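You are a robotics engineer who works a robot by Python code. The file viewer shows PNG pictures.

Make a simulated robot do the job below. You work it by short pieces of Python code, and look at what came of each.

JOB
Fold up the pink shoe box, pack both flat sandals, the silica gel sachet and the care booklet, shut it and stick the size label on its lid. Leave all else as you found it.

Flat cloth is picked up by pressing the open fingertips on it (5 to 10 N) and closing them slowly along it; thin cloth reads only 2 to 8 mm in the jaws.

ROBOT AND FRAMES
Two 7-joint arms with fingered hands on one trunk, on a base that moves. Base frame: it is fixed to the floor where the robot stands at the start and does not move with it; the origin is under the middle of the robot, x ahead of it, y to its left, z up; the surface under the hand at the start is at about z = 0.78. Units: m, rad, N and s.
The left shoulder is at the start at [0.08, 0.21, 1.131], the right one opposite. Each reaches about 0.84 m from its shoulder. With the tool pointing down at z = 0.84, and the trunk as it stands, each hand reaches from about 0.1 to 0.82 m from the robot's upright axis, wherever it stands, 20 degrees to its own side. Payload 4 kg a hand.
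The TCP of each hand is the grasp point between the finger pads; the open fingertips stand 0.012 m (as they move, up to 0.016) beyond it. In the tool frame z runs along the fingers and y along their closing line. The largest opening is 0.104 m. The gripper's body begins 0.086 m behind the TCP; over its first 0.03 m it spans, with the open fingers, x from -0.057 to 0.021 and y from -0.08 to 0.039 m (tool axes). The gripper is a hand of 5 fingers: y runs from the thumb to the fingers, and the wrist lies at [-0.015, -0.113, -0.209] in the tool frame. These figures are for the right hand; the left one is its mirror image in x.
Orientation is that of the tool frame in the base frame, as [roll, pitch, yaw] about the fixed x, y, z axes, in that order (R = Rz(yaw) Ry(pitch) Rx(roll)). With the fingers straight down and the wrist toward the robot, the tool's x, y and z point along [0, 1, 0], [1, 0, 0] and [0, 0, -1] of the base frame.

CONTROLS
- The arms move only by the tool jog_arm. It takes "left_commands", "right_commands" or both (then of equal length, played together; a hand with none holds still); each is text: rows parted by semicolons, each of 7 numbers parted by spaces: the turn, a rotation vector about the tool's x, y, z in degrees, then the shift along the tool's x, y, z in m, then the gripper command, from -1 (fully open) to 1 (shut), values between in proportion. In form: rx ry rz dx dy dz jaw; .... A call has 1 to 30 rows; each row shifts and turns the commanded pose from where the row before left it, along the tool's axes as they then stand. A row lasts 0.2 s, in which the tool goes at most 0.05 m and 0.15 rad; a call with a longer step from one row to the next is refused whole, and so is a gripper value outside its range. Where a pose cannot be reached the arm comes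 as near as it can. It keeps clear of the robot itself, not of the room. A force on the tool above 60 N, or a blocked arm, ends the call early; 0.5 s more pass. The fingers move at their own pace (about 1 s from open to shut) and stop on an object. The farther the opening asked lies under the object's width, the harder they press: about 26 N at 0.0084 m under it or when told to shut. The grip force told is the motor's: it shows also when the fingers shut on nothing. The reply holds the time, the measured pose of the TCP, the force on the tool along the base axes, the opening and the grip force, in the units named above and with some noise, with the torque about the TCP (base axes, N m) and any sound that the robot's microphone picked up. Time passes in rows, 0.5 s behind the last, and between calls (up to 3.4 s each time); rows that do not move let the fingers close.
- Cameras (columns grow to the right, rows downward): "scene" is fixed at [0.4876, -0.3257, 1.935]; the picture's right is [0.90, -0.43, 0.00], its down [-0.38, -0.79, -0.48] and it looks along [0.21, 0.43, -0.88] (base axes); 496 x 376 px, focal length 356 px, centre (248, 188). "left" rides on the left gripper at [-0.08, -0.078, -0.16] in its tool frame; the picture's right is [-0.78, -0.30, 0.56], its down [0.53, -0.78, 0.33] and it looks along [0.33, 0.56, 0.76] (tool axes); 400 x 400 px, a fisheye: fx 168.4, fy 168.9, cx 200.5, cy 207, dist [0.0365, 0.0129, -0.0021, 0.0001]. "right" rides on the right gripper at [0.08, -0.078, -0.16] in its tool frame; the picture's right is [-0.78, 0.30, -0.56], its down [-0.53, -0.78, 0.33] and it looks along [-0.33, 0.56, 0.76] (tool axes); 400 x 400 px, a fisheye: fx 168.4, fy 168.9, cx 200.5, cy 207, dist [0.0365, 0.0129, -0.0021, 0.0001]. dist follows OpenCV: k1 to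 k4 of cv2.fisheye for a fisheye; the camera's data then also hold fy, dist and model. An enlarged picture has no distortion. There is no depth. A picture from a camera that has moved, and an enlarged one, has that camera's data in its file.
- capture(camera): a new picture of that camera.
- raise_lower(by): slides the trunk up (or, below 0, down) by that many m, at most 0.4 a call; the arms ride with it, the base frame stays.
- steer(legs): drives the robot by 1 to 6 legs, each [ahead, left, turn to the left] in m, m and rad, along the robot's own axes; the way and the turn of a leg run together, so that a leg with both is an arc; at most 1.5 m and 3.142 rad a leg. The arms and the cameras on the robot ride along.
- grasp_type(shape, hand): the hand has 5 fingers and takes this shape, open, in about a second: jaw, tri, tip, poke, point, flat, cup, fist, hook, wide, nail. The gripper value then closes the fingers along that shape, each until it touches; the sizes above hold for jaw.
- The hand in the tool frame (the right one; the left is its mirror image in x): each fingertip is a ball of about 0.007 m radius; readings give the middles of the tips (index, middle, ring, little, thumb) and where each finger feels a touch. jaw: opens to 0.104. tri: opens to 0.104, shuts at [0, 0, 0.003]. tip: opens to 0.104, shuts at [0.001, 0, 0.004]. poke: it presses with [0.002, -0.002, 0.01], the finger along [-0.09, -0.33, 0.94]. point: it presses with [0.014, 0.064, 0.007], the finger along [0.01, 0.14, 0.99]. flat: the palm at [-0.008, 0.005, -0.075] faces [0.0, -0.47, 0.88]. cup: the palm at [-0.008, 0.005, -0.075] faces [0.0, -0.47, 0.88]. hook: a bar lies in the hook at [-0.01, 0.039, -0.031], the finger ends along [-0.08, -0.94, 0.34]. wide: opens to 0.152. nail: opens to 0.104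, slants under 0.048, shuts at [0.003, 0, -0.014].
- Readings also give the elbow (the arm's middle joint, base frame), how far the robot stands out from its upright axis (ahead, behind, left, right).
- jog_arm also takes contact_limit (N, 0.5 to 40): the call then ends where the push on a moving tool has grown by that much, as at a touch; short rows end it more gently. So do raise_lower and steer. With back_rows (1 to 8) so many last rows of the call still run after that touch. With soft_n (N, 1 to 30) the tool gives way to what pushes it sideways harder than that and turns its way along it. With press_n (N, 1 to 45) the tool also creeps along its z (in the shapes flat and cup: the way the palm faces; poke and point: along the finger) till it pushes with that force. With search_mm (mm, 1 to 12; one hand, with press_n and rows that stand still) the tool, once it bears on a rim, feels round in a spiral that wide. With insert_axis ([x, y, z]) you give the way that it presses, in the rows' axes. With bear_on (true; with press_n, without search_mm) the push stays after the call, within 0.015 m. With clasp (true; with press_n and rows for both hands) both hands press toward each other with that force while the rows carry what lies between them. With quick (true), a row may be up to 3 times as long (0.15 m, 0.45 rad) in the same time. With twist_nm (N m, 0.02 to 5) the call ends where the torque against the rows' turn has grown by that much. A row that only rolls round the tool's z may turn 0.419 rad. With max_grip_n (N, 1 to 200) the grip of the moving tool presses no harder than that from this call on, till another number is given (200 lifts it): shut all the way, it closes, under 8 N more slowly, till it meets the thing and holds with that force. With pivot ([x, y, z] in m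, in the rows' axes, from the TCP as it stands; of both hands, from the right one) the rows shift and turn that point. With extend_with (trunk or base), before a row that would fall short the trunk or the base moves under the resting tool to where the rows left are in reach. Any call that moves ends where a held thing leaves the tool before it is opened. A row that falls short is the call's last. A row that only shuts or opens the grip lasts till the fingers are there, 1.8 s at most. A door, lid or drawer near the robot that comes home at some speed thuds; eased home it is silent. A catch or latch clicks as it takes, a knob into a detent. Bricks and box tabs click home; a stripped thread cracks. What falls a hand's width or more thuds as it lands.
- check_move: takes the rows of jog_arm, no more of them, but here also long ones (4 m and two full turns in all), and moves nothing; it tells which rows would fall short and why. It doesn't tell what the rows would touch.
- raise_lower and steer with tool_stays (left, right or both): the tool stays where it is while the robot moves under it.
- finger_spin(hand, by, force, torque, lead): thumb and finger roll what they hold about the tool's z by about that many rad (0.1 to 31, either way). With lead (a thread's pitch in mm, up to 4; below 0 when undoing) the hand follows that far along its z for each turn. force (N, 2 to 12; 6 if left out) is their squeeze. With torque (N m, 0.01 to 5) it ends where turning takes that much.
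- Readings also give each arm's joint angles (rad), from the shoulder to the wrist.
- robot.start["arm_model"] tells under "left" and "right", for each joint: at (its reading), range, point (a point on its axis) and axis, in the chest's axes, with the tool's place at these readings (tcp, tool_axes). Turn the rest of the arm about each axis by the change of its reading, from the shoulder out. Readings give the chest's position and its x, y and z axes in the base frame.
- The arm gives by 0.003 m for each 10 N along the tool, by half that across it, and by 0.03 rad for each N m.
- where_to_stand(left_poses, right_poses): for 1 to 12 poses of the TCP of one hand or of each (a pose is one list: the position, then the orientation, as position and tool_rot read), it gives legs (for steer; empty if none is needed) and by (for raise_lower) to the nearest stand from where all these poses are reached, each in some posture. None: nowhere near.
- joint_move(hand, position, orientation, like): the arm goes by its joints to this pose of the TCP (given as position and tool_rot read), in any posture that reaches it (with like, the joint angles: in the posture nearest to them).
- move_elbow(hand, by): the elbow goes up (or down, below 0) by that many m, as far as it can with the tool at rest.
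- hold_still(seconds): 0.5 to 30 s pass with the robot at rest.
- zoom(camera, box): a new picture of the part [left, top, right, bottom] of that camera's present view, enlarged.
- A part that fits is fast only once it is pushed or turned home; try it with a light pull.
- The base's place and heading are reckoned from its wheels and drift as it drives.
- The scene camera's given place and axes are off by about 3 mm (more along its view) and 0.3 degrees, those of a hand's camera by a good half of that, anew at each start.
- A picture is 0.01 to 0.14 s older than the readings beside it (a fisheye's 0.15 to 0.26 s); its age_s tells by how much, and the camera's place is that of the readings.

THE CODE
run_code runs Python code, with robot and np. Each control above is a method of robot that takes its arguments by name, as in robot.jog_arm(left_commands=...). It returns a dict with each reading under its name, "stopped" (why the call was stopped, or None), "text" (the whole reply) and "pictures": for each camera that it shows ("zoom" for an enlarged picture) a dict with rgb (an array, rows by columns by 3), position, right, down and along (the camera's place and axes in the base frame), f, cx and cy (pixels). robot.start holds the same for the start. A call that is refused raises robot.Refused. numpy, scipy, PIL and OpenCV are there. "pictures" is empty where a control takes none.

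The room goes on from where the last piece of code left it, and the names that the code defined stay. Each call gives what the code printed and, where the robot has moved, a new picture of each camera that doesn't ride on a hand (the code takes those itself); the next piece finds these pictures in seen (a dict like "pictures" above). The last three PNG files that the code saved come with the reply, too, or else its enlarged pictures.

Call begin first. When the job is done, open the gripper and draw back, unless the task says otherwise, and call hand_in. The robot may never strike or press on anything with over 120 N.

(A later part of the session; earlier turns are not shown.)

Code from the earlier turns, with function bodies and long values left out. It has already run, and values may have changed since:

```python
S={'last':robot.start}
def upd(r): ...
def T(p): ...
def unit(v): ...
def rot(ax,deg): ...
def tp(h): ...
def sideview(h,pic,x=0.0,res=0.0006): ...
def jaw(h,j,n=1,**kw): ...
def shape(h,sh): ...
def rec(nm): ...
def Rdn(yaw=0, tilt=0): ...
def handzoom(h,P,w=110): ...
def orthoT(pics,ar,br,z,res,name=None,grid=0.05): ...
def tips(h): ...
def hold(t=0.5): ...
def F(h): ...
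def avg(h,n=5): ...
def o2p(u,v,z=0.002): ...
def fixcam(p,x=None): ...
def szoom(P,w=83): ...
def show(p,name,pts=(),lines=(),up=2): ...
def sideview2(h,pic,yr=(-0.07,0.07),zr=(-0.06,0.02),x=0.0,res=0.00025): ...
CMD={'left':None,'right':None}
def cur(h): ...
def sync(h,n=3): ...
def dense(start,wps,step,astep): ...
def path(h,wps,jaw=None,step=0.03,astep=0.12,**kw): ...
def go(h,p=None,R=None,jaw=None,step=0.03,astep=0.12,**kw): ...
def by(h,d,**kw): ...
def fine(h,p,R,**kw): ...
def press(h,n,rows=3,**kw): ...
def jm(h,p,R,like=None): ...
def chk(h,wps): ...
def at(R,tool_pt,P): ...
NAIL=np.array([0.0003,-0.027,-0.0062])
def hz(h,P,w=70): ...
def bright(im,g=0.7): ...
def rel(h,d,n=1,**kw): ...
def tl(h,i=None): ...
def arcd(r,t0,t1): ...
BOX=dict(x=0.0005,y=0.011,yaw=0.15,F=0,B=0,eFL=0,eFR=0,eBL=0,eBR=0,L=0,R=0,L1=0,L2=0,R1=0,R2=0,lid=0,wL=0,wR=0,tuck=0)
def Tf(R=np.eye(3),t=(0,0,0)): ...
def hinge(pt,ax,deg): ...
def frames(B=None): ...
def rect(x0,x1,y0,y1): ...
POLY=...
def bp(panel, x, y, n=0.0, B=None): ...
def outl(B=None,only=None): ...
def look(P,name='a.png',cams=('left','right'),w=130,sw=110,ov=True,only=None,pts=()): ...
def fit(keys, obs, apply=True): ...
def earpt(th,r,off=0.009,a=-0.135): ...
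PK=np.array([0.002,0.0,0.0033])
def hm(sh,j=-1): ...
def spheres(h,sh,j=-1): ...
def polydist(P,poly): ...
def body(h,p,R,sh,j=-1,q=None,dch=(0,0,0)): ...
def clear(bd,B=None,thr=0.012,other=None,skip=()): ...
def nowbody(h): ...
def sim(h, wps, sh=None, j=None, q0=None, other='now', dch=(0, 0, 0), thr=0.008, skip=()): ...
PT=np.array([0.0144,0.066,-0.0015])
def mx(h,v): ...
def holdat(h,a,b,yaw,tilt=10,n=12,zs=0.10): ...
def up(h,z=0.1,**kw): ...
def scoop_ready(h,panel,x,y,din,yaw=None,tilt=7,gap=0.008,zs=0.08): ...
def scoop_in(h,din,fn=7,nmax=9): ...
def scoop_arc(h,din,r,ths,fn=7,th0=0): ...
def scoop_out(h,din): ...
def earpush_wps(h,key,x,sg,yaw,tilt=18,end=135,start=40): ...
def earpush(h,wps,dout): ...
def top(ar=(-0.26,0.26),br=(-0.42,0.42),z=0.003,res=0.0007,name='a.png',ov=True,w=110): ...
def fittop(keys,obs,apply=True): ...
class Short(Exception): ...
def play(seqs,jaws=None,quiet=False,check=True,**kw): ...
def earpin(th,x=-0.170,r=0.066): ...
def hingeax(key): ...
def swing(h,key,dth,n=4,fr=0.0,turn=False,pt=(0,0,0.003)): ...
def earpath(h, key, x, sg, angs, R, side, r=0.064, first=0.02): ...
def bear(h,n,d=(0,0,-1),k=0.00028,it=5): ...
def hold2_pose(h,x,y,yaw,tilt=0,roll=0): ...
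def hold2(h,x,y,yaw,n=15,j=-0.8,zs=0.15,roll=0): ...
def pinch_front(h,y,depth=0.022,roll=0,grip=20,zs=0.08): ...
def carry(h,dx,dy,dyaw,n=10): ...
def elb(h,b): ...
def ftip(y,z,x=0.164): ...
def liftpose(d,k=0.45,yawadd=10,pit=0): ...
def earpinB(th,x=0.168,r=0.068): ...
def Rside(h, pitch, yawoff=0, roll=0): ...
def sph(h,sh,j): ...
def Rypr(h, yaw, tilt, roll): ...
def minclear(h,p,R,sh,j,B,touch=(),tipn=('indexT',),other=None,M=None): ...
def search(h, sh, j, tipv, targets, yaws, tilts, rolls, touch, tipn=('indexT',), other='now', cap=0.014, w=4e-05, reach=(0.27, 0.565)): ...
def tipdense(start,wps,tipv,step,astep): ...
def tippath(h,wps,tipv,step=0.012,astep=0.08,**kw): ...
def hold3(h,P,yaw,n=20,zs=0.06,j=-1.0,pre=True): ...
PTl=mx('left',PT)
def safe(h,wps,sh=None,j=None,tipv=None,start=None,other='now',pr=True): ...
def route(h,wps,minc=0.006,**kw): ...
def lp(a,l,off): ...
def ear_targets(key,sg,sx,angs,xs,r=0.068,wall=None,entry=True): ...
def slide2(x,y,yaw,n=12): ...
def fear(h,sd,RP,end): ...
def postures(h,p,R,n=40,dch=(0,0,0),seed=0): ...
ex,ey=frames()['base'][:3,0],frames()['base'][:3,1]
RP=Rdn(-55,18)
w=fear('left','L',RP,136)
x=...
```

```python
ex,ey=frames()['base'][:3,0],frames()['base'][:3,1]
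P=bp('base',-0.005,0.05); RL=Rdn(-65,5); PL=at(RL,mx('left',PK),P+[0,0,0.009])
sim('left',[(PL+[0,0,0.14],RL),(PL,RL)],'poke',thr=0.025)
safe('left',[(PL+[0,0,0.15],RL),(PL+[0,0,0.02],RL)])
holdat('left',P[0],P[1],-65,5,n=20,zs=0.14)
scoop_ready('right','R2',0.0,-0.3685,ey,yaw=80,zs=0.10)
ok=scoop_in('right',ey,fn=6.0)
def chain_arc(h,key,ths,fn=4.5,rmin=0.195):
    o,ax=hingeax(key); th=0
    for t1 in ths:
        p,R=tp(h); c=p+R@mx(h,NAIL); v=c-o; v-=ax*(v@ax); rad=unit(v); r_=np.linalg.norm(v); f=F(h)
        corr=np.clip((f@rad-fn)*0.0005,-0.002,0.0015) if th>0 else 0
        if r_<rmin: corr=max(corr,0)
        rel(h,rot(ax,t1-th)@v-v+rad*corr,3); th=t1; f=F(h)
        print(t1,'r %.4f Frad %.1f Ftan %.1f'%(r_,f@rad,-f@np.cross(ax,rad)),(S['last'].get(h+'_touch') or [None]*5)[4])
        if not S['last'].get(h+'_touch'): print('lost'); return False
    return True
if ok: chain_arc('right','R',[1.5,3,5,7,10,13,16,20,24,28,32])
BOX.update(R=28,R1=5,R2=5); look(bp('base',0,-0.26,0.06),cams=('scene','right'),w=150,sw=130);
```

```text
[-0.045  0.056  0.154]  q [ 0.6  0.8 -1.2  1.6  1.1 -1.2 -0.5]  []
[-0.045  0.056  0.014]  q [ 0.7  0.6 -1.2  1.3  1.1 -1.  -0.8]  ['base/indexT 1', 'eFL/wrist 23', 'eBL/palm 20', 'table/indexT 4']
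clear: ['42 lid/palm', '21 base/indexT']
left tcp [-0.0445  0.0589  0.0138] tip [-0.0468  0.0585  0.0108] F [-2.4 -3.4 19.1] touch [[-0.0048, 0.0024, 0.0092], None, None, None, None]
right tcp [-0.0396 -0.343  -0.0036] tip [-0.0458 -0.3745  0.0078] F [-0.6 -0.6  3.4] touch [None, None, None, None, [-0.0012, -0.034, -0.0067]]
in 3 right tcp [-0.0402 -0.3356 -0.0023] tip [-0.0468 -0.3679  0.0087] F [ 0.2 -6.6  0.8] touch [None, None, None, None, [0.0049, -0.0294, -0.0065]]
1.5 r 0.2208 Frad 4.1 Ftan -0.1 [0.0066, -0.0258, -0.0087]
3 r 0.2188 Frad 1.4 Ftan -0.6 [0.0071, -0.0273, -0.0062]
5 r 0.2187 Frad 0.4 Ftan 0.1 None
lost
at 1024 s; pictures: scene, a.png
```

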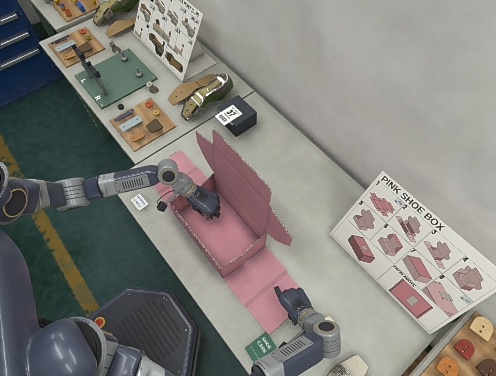

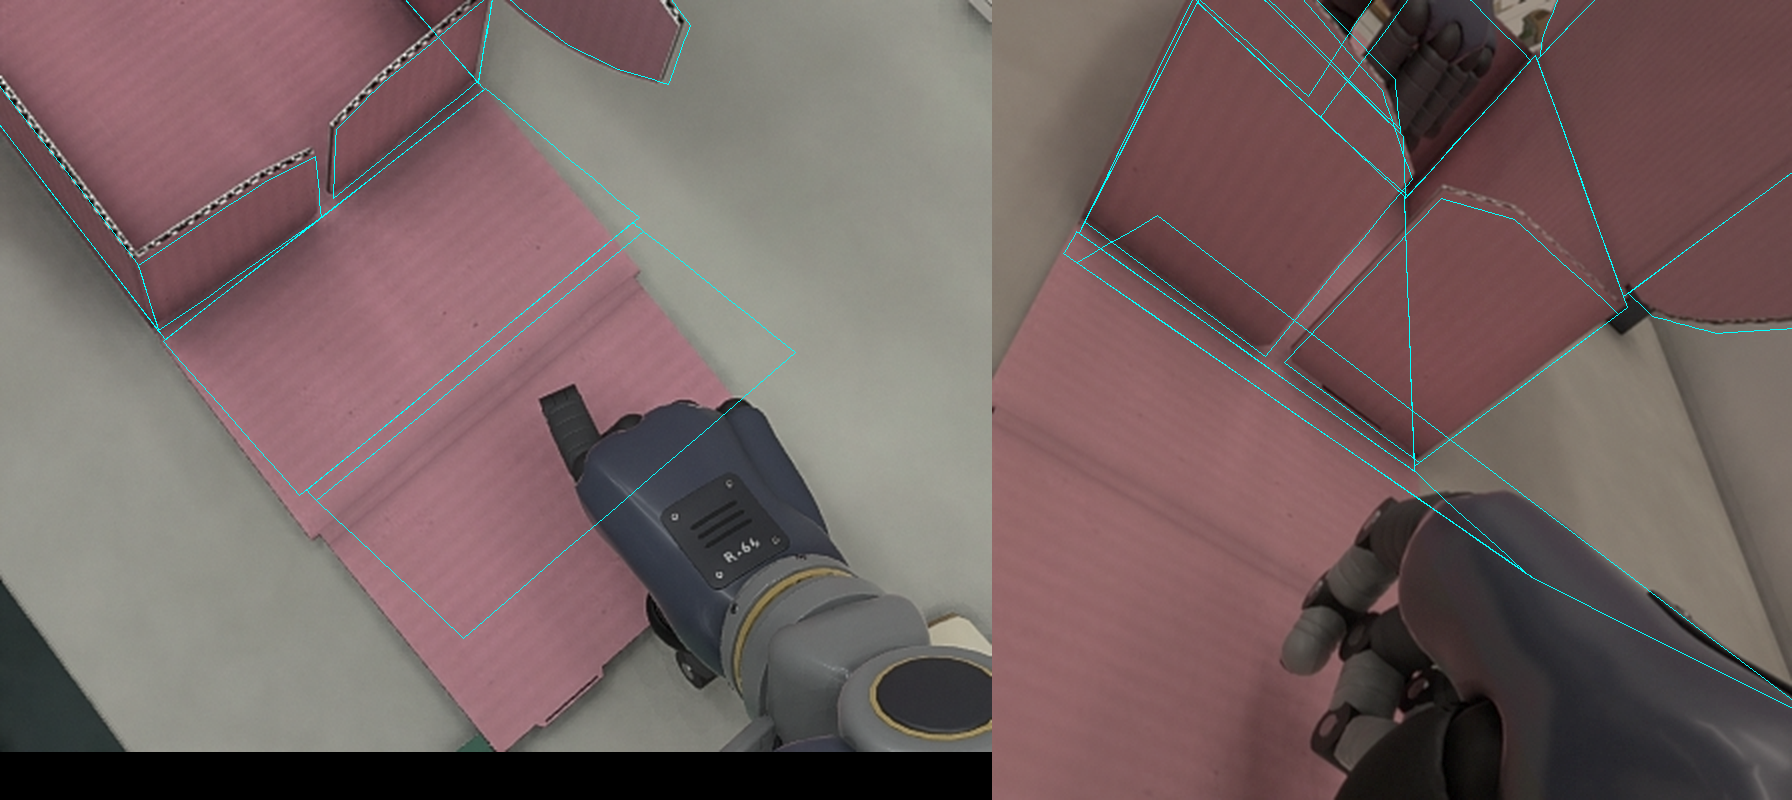

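```python
BOX.update(R=0,R1=0,R2=0)
rel('right',[0,-0.012,0.02],3); up('left',0.135)
r=upd(robot.raise_lower(by=-0.02)); r=upd(robot.steer(legs=[[0.02,0,0]])); CMD.update(left=None,right=None); print(T(r['chest position']))
shape('left','point')
def unload(h,n,target=(0,0),it=4):
    for i in range(it):
        hold(0.5); f=F(h); e=np.array([f[0]-target[0],f[1]-target[1],f[2]-n])
        if np.abs(e[:2]).max()<1.0 and abs(e[2])<2.5: break
        rel(h,np.clip(e*[0.0003,0.0003,0.00028],-0.003,0.003),2)
    return F(h).round(1)
def holdpt(h,x,y,yaw,tilt=0,n=22,zs=0.13):
    R=Rdn(yaw+BOX['yaw'],tilt); P=at(R,mx(h,PT),bp('base',x,y)+[0,0,0.0085])
    route(h,[(P+[0,0,zs],R),(P+[0,0,0.015],R)],minc=0.004); fine(h,P+[0,0,0.002],R,step=0.006)
    bear(h,n,it=8); print(h,'hold',unload(h,n),tips(h)[0],S['last'].get(h+'_touch'))
for yaw,tilt,y in[(-65,0,0.01),(-65,-5,0.01),(-50,0,0.01)]:
    R=Rdn(yaw,tilt); sim('left',[(at(R,PTl,bp('base',0.0,y)+[0,0,0.0085]),R)],'point',thr=0.025)
look(bp('base',0,-0.2,0.03),cams=('scene','right'),w=150,sw=130);
```

```text
!! left off by [-0.0026  0.     -0.0121] 0.012 F [-1.1  0.3 -1.2]
[-0.5235  0.0052  0.4381]
[-0.056  0.081  0.008]  q [ 0.8  0.5 -1.2  1.5  0.9 -1.2 -0.8]  ['base/indexT -0', 'eFL/palm 15', 'eBL/palm 13', 'table/indexT 3']
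[-0.056  0.081  0.014]  q [ 0.7  0.6 -1.2  1.5  0.9 -1.2 -0.7]  ['base/indexT -0', 'eBL/littleT 22', 'table/indexT 3']
[-0.073  0.075  0.008]  q [ 0.9  0.3 -1.2  1.6  0.6 -1.1 -0.5]  ['base/indexT -0', 'F/palm 16', 'eFL/palm 13', 'eBL/palm 21', 'table/indexT 3']
at 1031 s; pictures: scene, a.png
```

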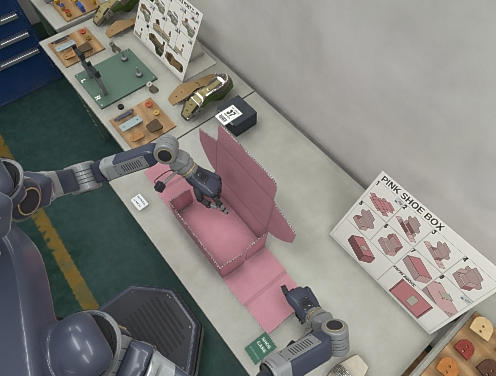

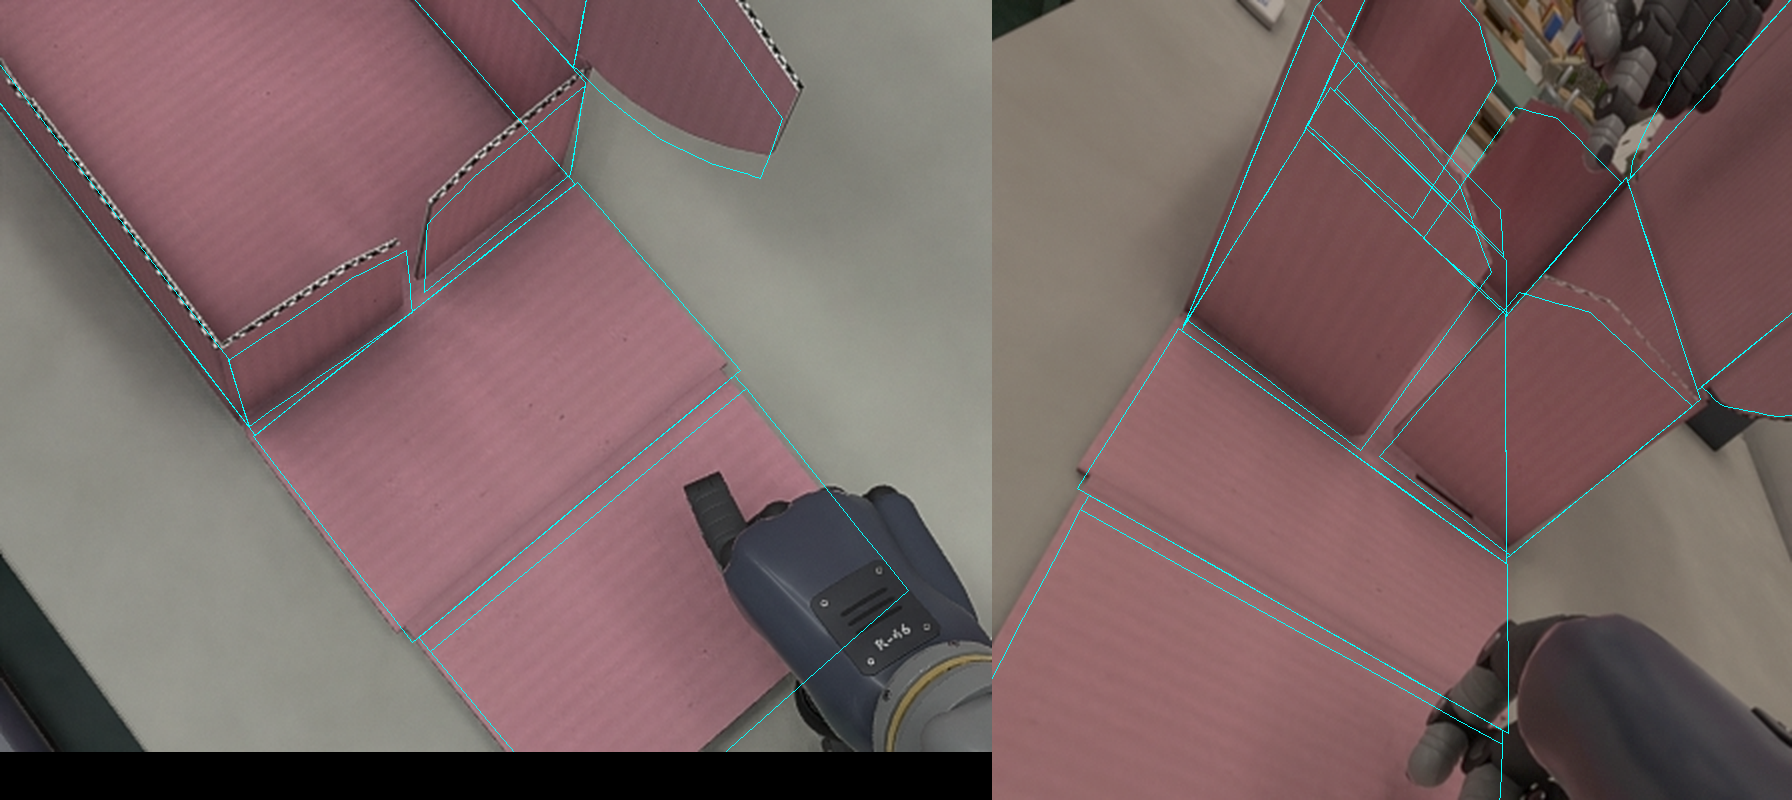

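```python
print(tp('left')[0],tp('right')[0])
look(bp('R',0,-0.2),cams=('scene','right'),w=150,sw=120)
```

```text
[-0.0239  0.0618  0.1148] [-0.0205 -0.3411  0.0166]
at 1031 s; pictures: a.png
```

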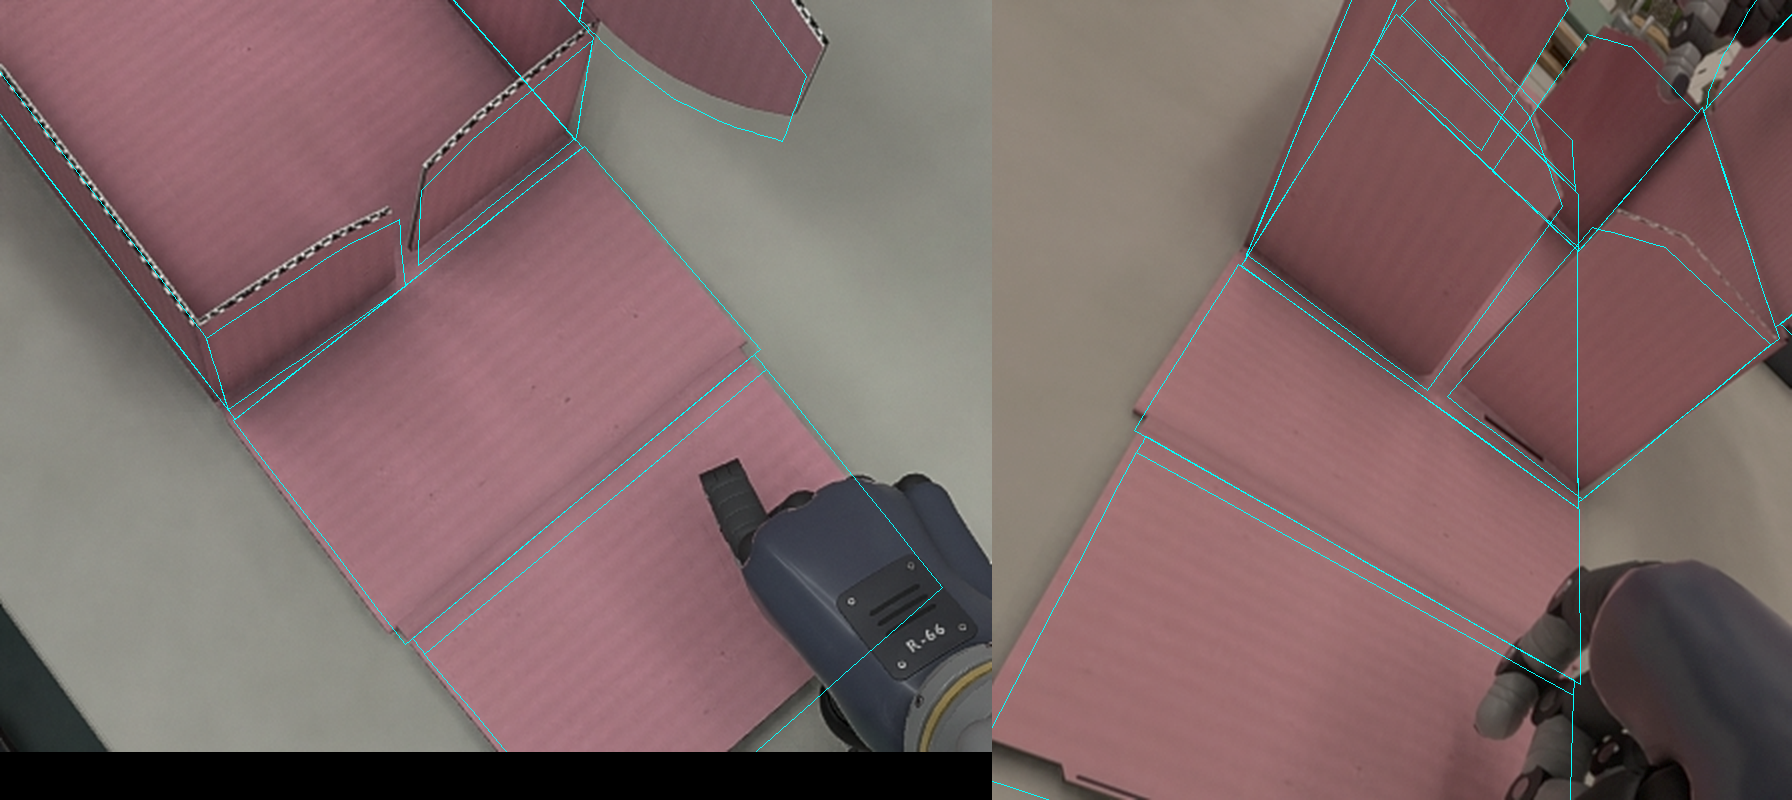

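```python
fit(['x','y','yaw','F','B','eFR','eBR'],[('scene','R',-0.0905,-0.256,389,631),('scene','R',0.0905,-0.256,752,342),('scene','F',-0.197,-0.143,198,324),('scene','eFR',-0.179,-0.228,391,210),('scene','eBR',0.179,-0.228,425,166),('scene','wR',0.332,-0.235,828,42),('right','R',-0.0905,-0.256,1133,411),('right','R',-0.0905,-0.147,1245,248)])
look(bp('R',0,-0.2),cams=('scene','right'),w=150,sw=120)
```

```text
{'x': np.float64(-0.0408), 'y': np.float64(0.0111), 'yaw': np.float64(-1.1769), 'F': np.float64(89.8015), 'B': np.float64(84.4402), 'eFR': np.float64(85.9071), 'eBR': np.float64(88.3248)} resid [ 0.  2. -4.  1. -3. -3.  0. -0. -1.  1.  1.  0.  3.  1. -3.  6.]
at 1031 s; pictures: a.png
```

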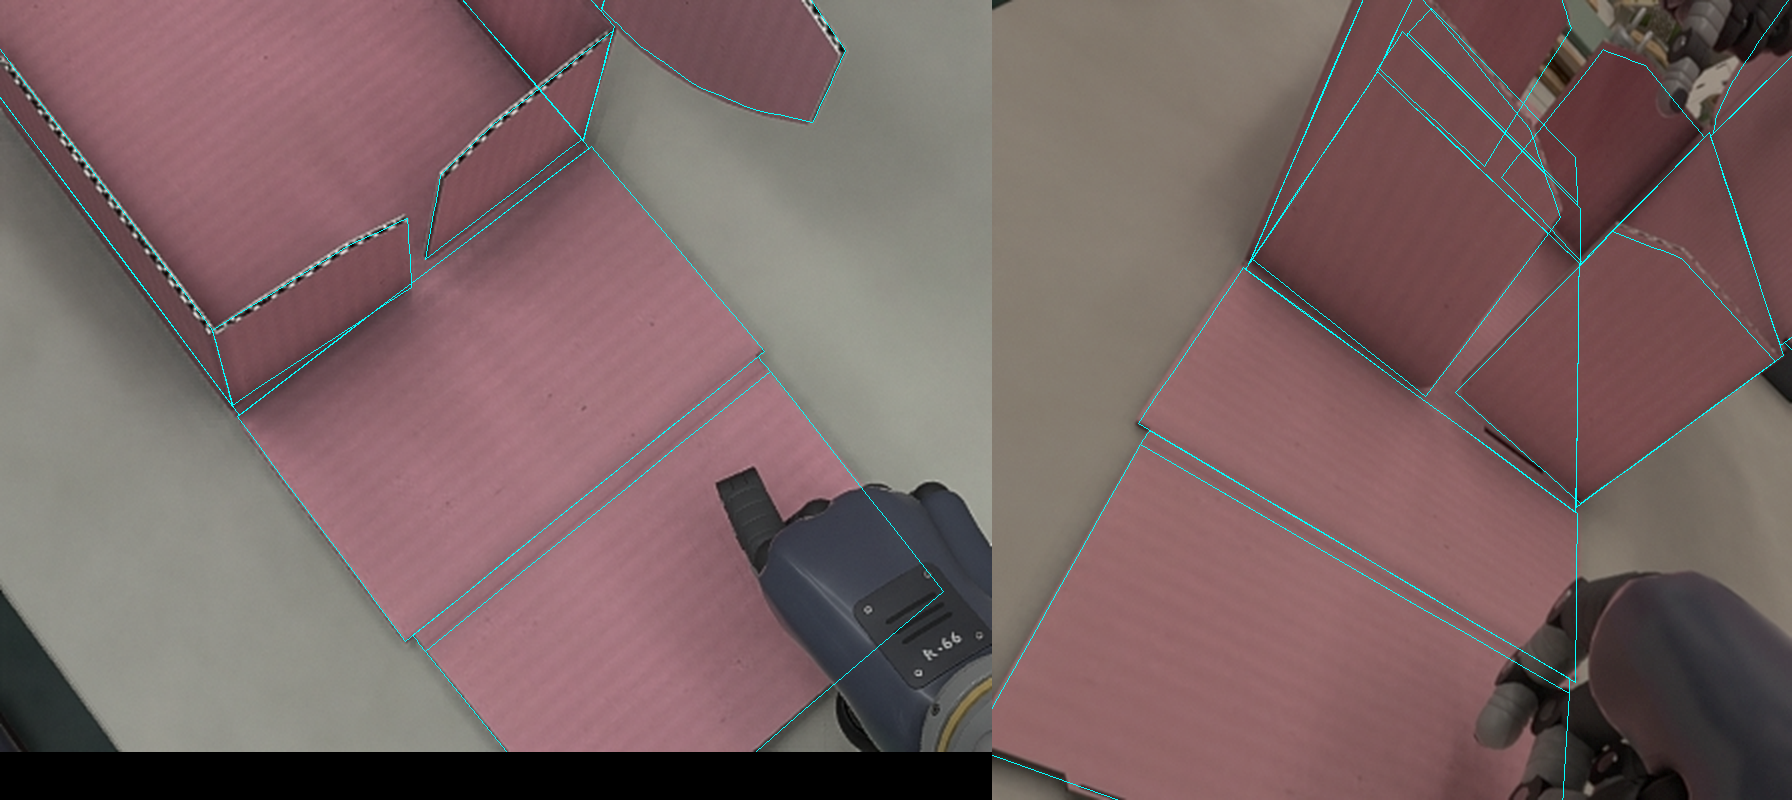

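```python
holdpt('left',0.0,0.01,-65,tilt=0,n=25)
print(S['last']['text'][:1500])
```

```text
clear: ['42 lid/palm', '15 base/indexT']
left hold [ 1.4 -1.  24.2] [-0.0408  0.0232  0.0074] [[-0.0163, 0.0674, 0.0049], None, None, None, None]
clock: 1050.7
left_position: [0.5645, 0.2209, 0.7834]
left_tool_rot: [3.076, 0.007, 0.665]
left_wrist_force: [1.6, -0.6, 24.2]
left_moment: [-1.52, -0.67, 0.05]
left_finger_gap: 0.096
left_grasp_force: 0.1
left_shape: point
left_fingertips: [[-0.0142, 0.0632, 0.0002], [0.0111, -0.0071, -0.0574], [0.0252, -0.0106, -0.0629], [0.0369, -0.0103, -0.0669], [-0.018, 0.0302, -0.0272]]
left_touch: [[-0.0163, 0.0674, 0.0049], -, -, -, -]
left_joint angles: [0.78, 0.489, -1.166, 1.426, 0.99, -1.147, -0.895]
left_elbow: [0.2037, 0.3721, 0.948]
right_position: [0.7017, -0.1859, 0.7961]
right_tool_rot: [3.023, 0.0, -3.064]
right_wrist_force: [0.2, 0.3, 1.1]
right_moment: [-0.03, 0.01, 0.05]
right_finger_gap: 0.0473
right_grasp_force: 0.1
right_shape: nail
right_fingertips: [[0.0013, 0.0308, -0.0137], [-0.0088, -0.0034, -0.0478], [-0.0246, -0.0066, -0.0551], [-0.0361, -0.0086, -0.0625], [0.0002, -0.0307, -0.0148]]
right_joint angles: [0.983, 1.094, -1.522, 0.717, 1.993, -1.368, -1.827]
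right_elbow: [0.4385, -0.3519, 1.0811]
left joints allow a turn about the tool's z of: [2.443, -3.84]
trunk travel left (down, up): [-0.593, 0.247]
robot x, y, heading: [0.1263, 0.0237, 0.253]
stands out: [0.568, 0.27, 0.387, 0.546]
chest position: [0.1262, 0.0245, 1.2177]
chest axes: [[0.9681, 0.2506, -0.0002], [-0.2506, 0.9681, 0.001], [0.0005, -0.0009, 1.0]]
at 1051 s; pictures: scene
```

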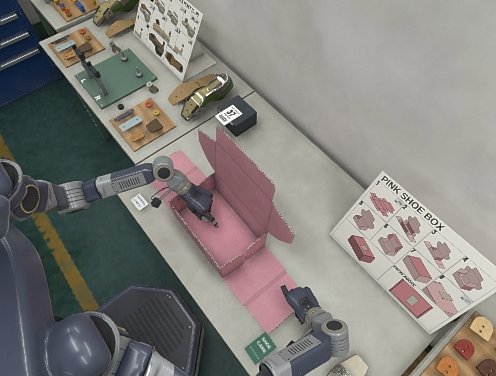

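```python
import builtins
M=frames()['base']; ex=M[:3,0]; ey=M[:3,1]
Rr=Rdn(90+BOX['yaw'],7)
E=bp('R2',0,-0.3685); print(E)
wps=[]
for th in [0,15,30,45,60,70]:
    B=dict(BOX);B['R']=th
    e=bp('R2',0,-0.3685,-0.002,B); wps.append((at(Rr,mx('right',NAIL),e),Rr,{'R':th}))
q=sim('right',wps,'nail',0.1,thr=0.012)
```

```text
[-0.0484 -0.3573  0.0015]
[-0.048 -0.33  -0.003] {'R': 0} q [ 1.   1.  -1.5  0.7  1.9 -1.5 -1.9]  ['R2/thumbT -2', 'table/thumbT -1']
[-0.047 -0.323  0.054] {'R': 15} q [ 1.   1.1 -1.4  0.9  1.8 -1.5 -1.8]  ['R2/thumbT -1']
[-0.047 -0.301  0.108] {'R': 30} q [ 1.1  1.1 -1.4  1.1  1.9 -1.5 -1.6]  ['R2/thumbT -1']
[-0.046 -0.266  0.154] {'R': 45} q [ 1.1  1.2 -1.3  1.2  1.9 -1.5 -1.4]  ['R2/thumbT -0']
[-0.045 -0.221  0.189] {'R': 60} q [ 1.   1.2 -1.3  1.3  1.9 -1.5 -1.3]  ['R2/thumbT 0']
[-0.045 -0.186  0.206] {'R': 70} q [ 1.   1.2 -1.3  1.4  1.9 -1.5 -1.1]  ['R2/thumbT 1']
at 1051 s; pictures: none, as the robot has not moved
```

```python
scoop_ready('right','R2',0,-0.3685,ey,zs=0.02)
ok=scoop_in('right',ey,fn=6.5)
print(ok,F('left').round(1),F('right').round(1))
look(bp('R2',0,-0.3685),cams=('right',),w=80)
```

```text
right tcp [-0.0477 -0.3371 -0.0032] tip [-0.049  -0.3688  0.0081] F [-1.1 -0.7  4.2] touch [None, None, None, None, [-0.0036, -0.0343, -0.0074]]
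in 3 right tcp [-0.0485 -0.3293 -0.0042] tip [-0.0507 -0.3628  0.0055] F [-0.2 -6.1  3.6] touch [None, None, None, None, [-0.0023, -0.0301, -0.007]]
True [-0.5 -1.  24.4] [-0.2 -6.1  3.6]
at 1061 s; pictures: scene, a.png
```

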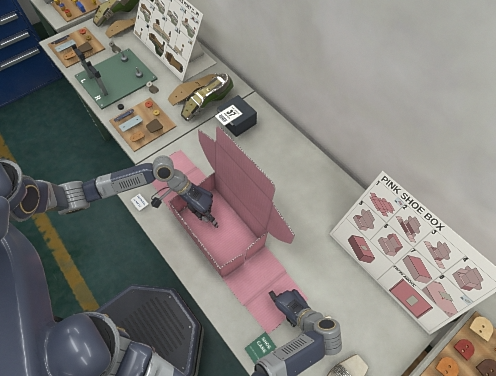

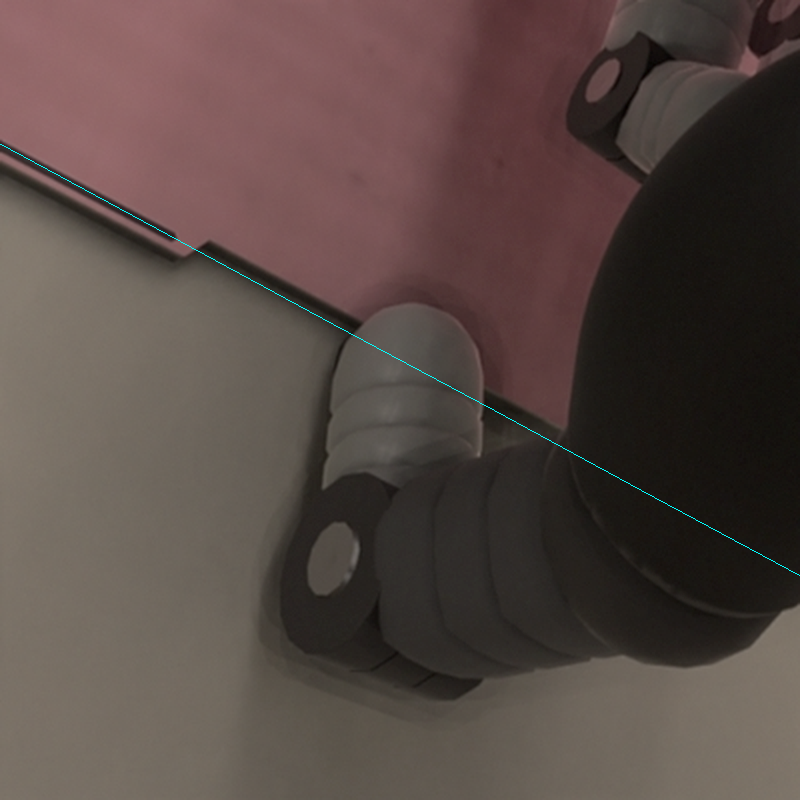

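```python
ok=chain_arc('right','R',[1.5,3.5,6,10,15],fn=6)
print(F('left').round(1))
if ok: BOX['R']=15
look(bp('R2',0,-0.3),cams=('scene','right'),w=130)
```

```text
1.5 r 0.2210 Frad 6.1 Ftan 0.0 [-0.0022, -0.0272, -0.0074]
3.5 r 0.2212 Frad 3.8 Ftan -1.1 [-0.0024, -0.0253, -0.0071]
6 r 0.2227 Frad 6.0 Ftan 0.4 [-0.0018, -0.027, -0.0059]
10 r 0.2206 Frad 3.9 Ftan -0.3 [-0.002, -0.0262, -0.0065]
15 r 0.2209 Frad 3.0 Ftan -0.0 [-0.0019, -0.0256, -0.0058]
[-0.1  0.3 24.5]
at 1066 s; pictures: scene, a.png
```

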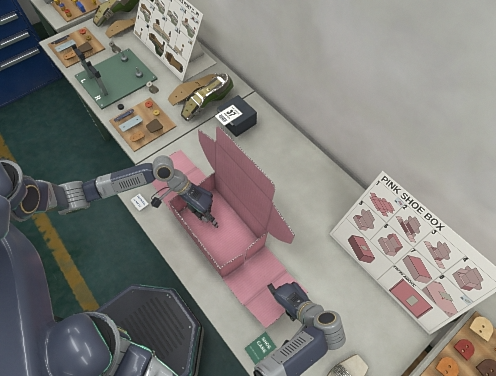

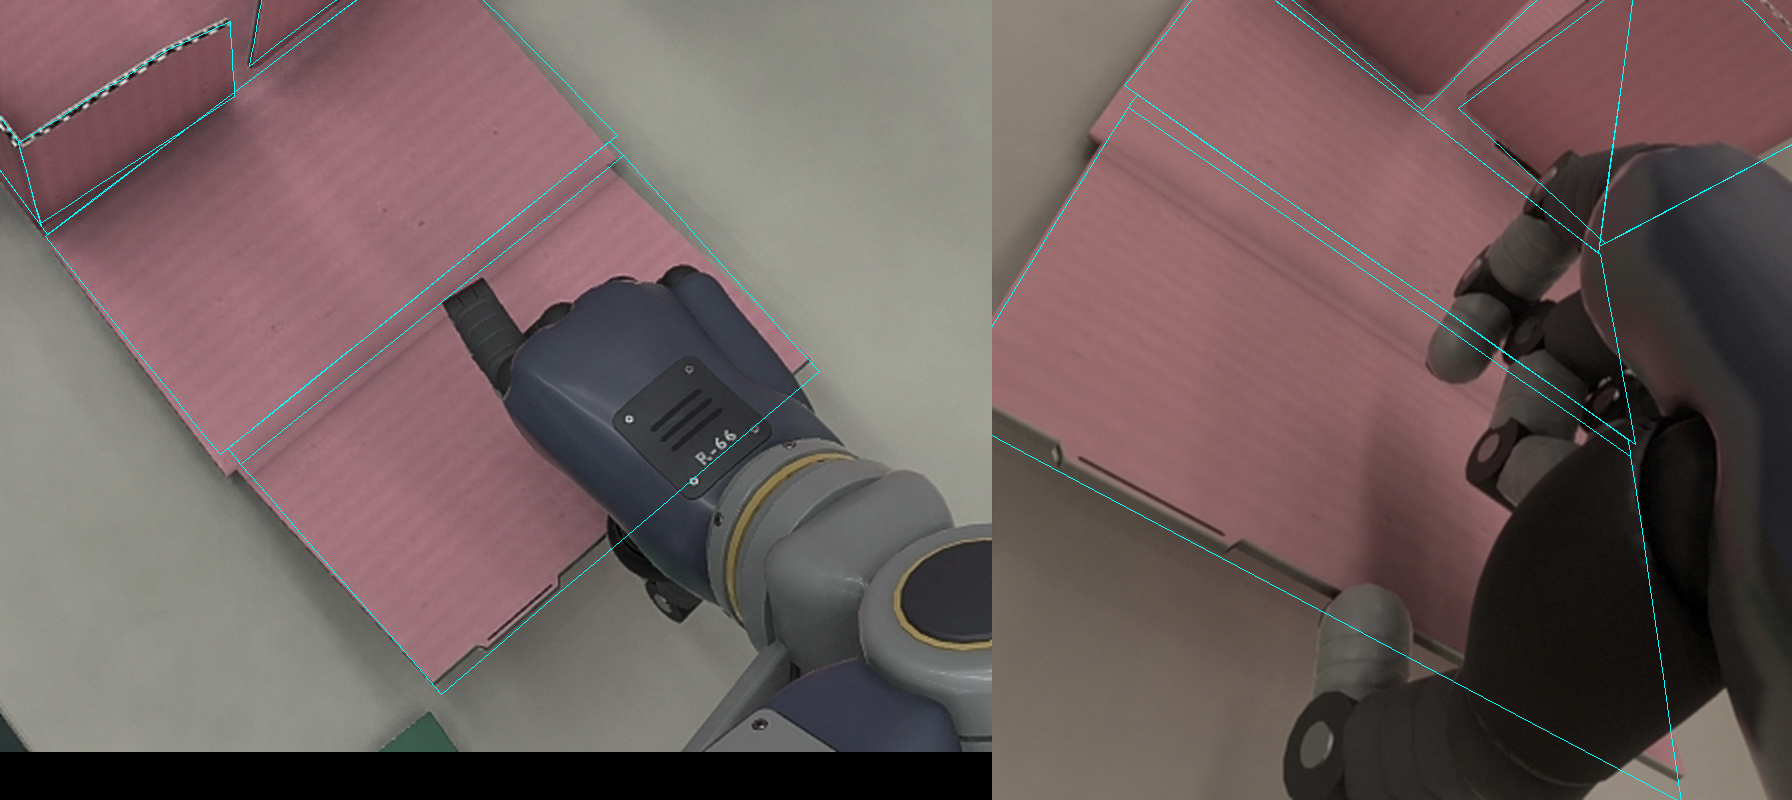

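```python
print(POLY['R'],POLY['R1'],POLY['R2'])
c=POLY['R2']; hw=max(abs(p[0]) for p in c)
fit(['R','R1'],[('scene','R',-0.0905,-0.256,228,477),('scene','R2',-hw,-0.3685,436,683),('scene','R2',hw,-0.3685,808,360),('right','R',-0.0905,-0.256,1090,137)])
look(bp('R2',0,-0.3),cams=('scene','right'),w=130)
hold(0.5);print(F('right').round(1),tips('right')[4])
```

```text
[(-0.0905, -0.147), (0.0905, -0.147), (0.0905, -0.256), (-0.0905, -0.256)] [(-0.087, -0.256), (0.087, -0.256), (0.087, -0.2635), (-0.087, -0.2635)] [(-0.087, -0.2635), (0.087, -0.2635), (0.083, -0.3685), (-0.083, -0.3685)]
{'R': np.float64(4.3371), 'R1': np.float64(21.6513)} resid [ -1.  -3. -12.   8.  12.  -6.   0.   2.]
[ 1.  -2.6  0.9] [-0.0495 -0.3517  0.0631]
at 1066 s; pictures: scene, a.png
```

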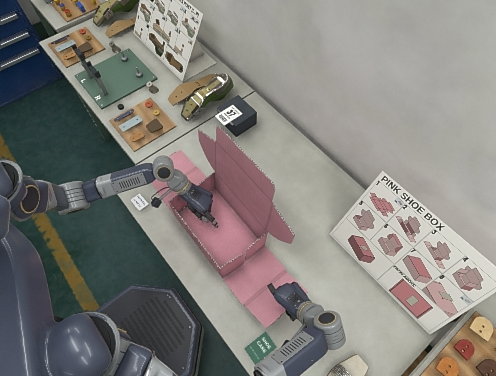

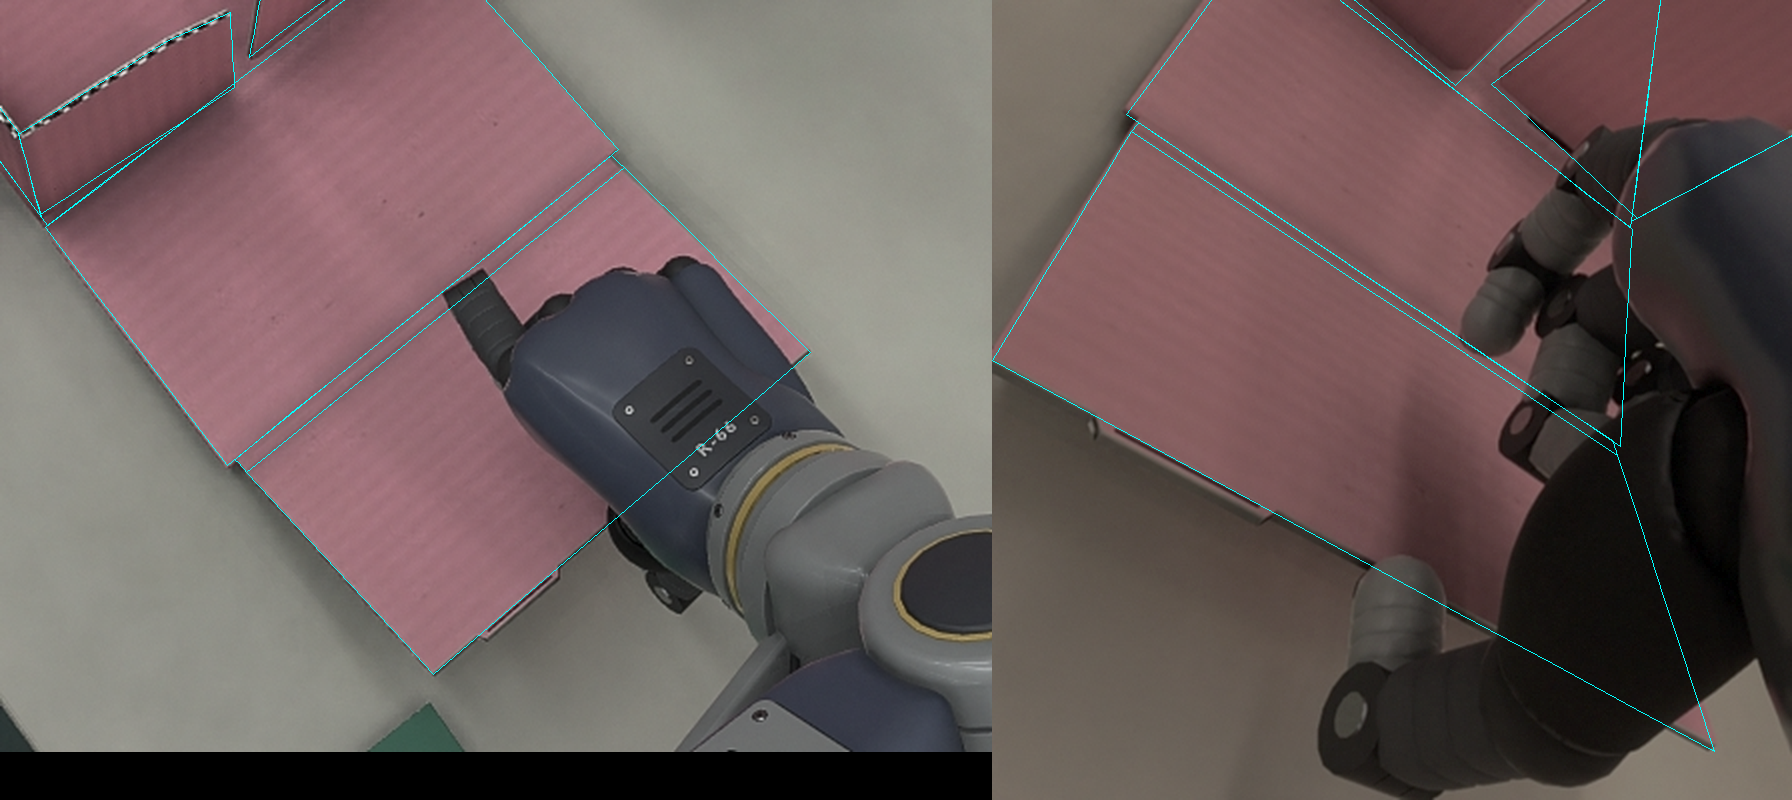

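```python
def ridge_arc(h,sd,angs,fn=4.5):
    sg=1 if sd=='L' else -1; B=dict(BOX); B[sd]=1
    o=bp(sd,0,sg*0.256,0,B)+frames()['base'][:3,1]*sg*0.003; ax=frames()['base'][:3,0]*sg; out=frames()['base'][:3,1]*sg
    for t1 in angs:
        p,R=tp(h); c=p+R@mx(h,NAIL); v=c-o; v-=ax*(v@ax); rad=unit(v); r_=np.linalg.norm(v); f=F(h)-[0,0,0.7]
        th=np.degrees(np.arctan2(v[2],v@out))
        corr=np.clip((f@rad-fn)*0.0005,-0.002,0.0012)
        rel(h,rot(ax,t1-th)@v-v+rad*corr,3); f=F(h)-[0,0,0.7]; rad=rot(ax,t1-th)@rad
        print('%.0f->%.0f'%(th,t1),'r %.4f Frad %.1f Ftan %.1f'%(r_,f@rad,-f@np.cross(ax,rad)),(S['last'].get(h+'_touch') or [None]*5)[4])
        if not S['last'].get(h+'_touch'): print('lost'); return False
    return True
ok=ridge_arc('right','R',[33,38,44,50,56,62],fn=5)
print(F('left').round(1))
look(bp('R2',0,-0.3),cams=('scene','right'),w=130)
```

```text
28->33 r 0.1110 Frad 4.4 Ftan 1.8 [-0.003, -0.0256, -0.0064]
34->38 r 0.1128 Frad 3.6 Ftan 1.3 [-0.0021, -0.0261, -0.0056]
38->44 r 0.1113 Frad 2.4 Ftan 1.7 [0.0021, -0.0272, -0.0079]
45->50 r 0.1089 Frad 1.9 Ftan 1.4 [0.0045, -0.0276, -0.0082]
49->56 r 0.1086 Frad 1.3 Ftan 1.6 [-0.0002, -0.0272, -0.0076]
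57->62 r 0.1075 Frad 4.2 Ftan 2.3 [0.0003, -0.0269, -0.0078]
[-0.5 -0.2 24.3]
at 1073 s; pictures: scene, a.png
```

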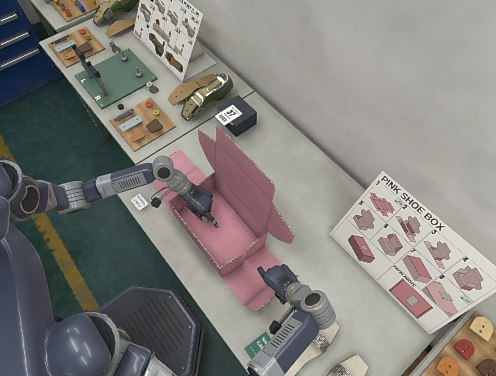

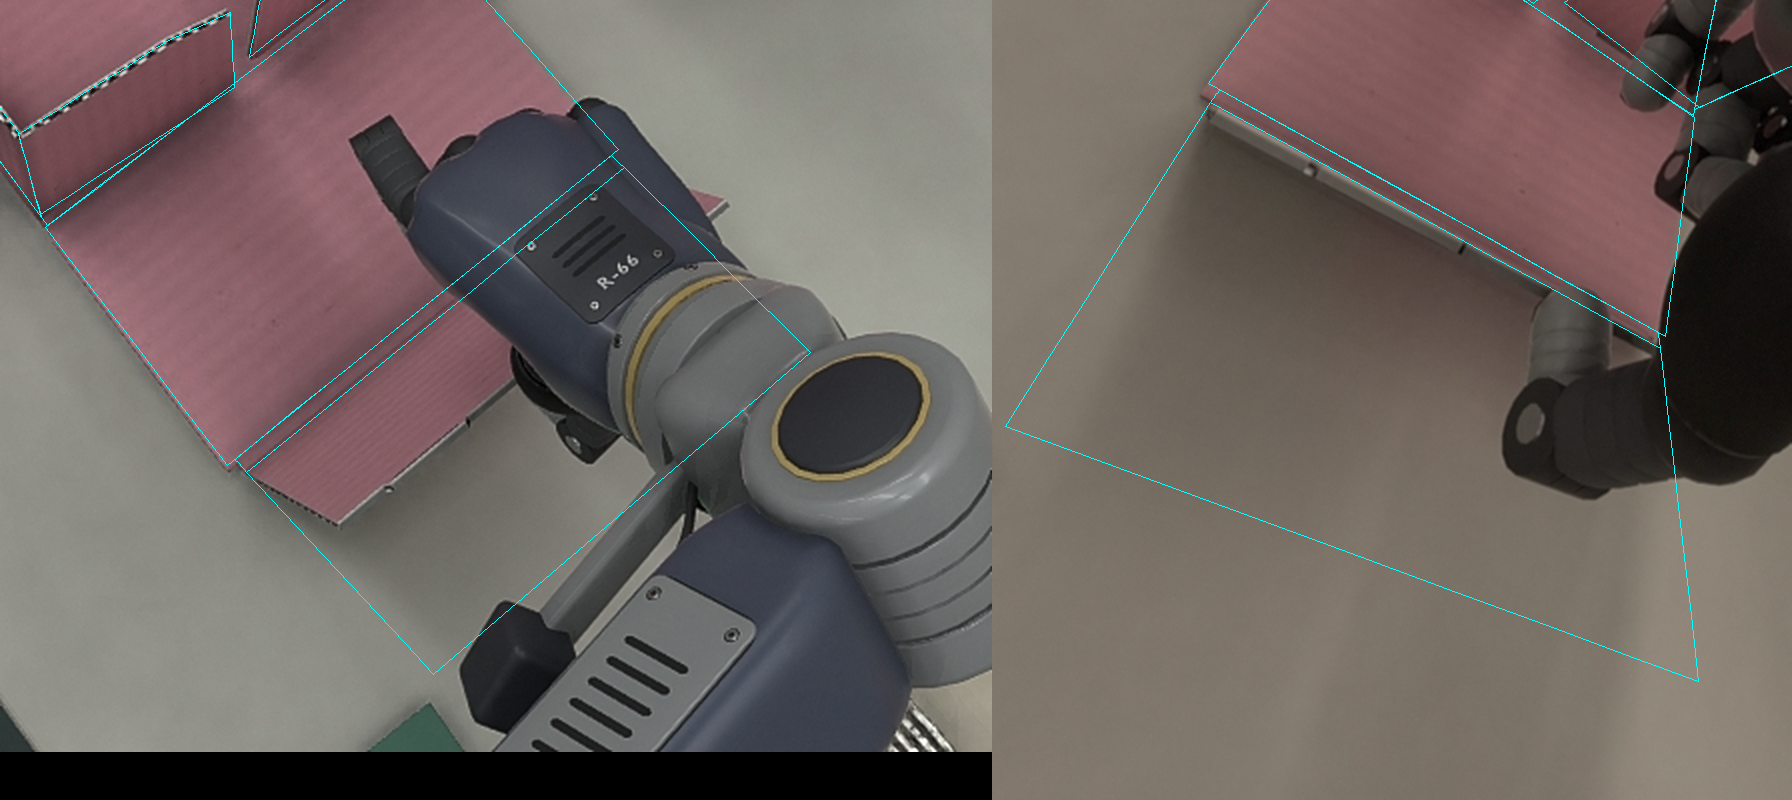

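```python
ok=ridge_arc('right','R',[68,74,80,86,92],fn=5)
print(F('left').round(1))
BOX.update(R=0,R1=45,R2=45)
look(bp('R2',0,-0.33),cams=('scene','right'),w=130)
```

```text
62->68 r 0.1072 Frad 4.3 Ftan 1.9 [0.0013, -0.0277, -0.0081]
69->74 r 0.1070 Frad 4.1 Ftan 1.9 [0.0013, -0.0267, -0.0079]
74->80 r 0.1065 Frad 2.0 Ftan 1.2 [0.0013, -0.0259, -0.0097]
80->86 r 0.1039 Frad 1.4 Ftan 1.5 [0.0008, -0.0253, -0.0122]
86->92 r 0.1036 Frad -0.2 Ftan 0.6 [0.001, -0.0247, -0.0126]
[-0.5  0.4 24.4]
at 1078 s; pictures: scene, a.png
```

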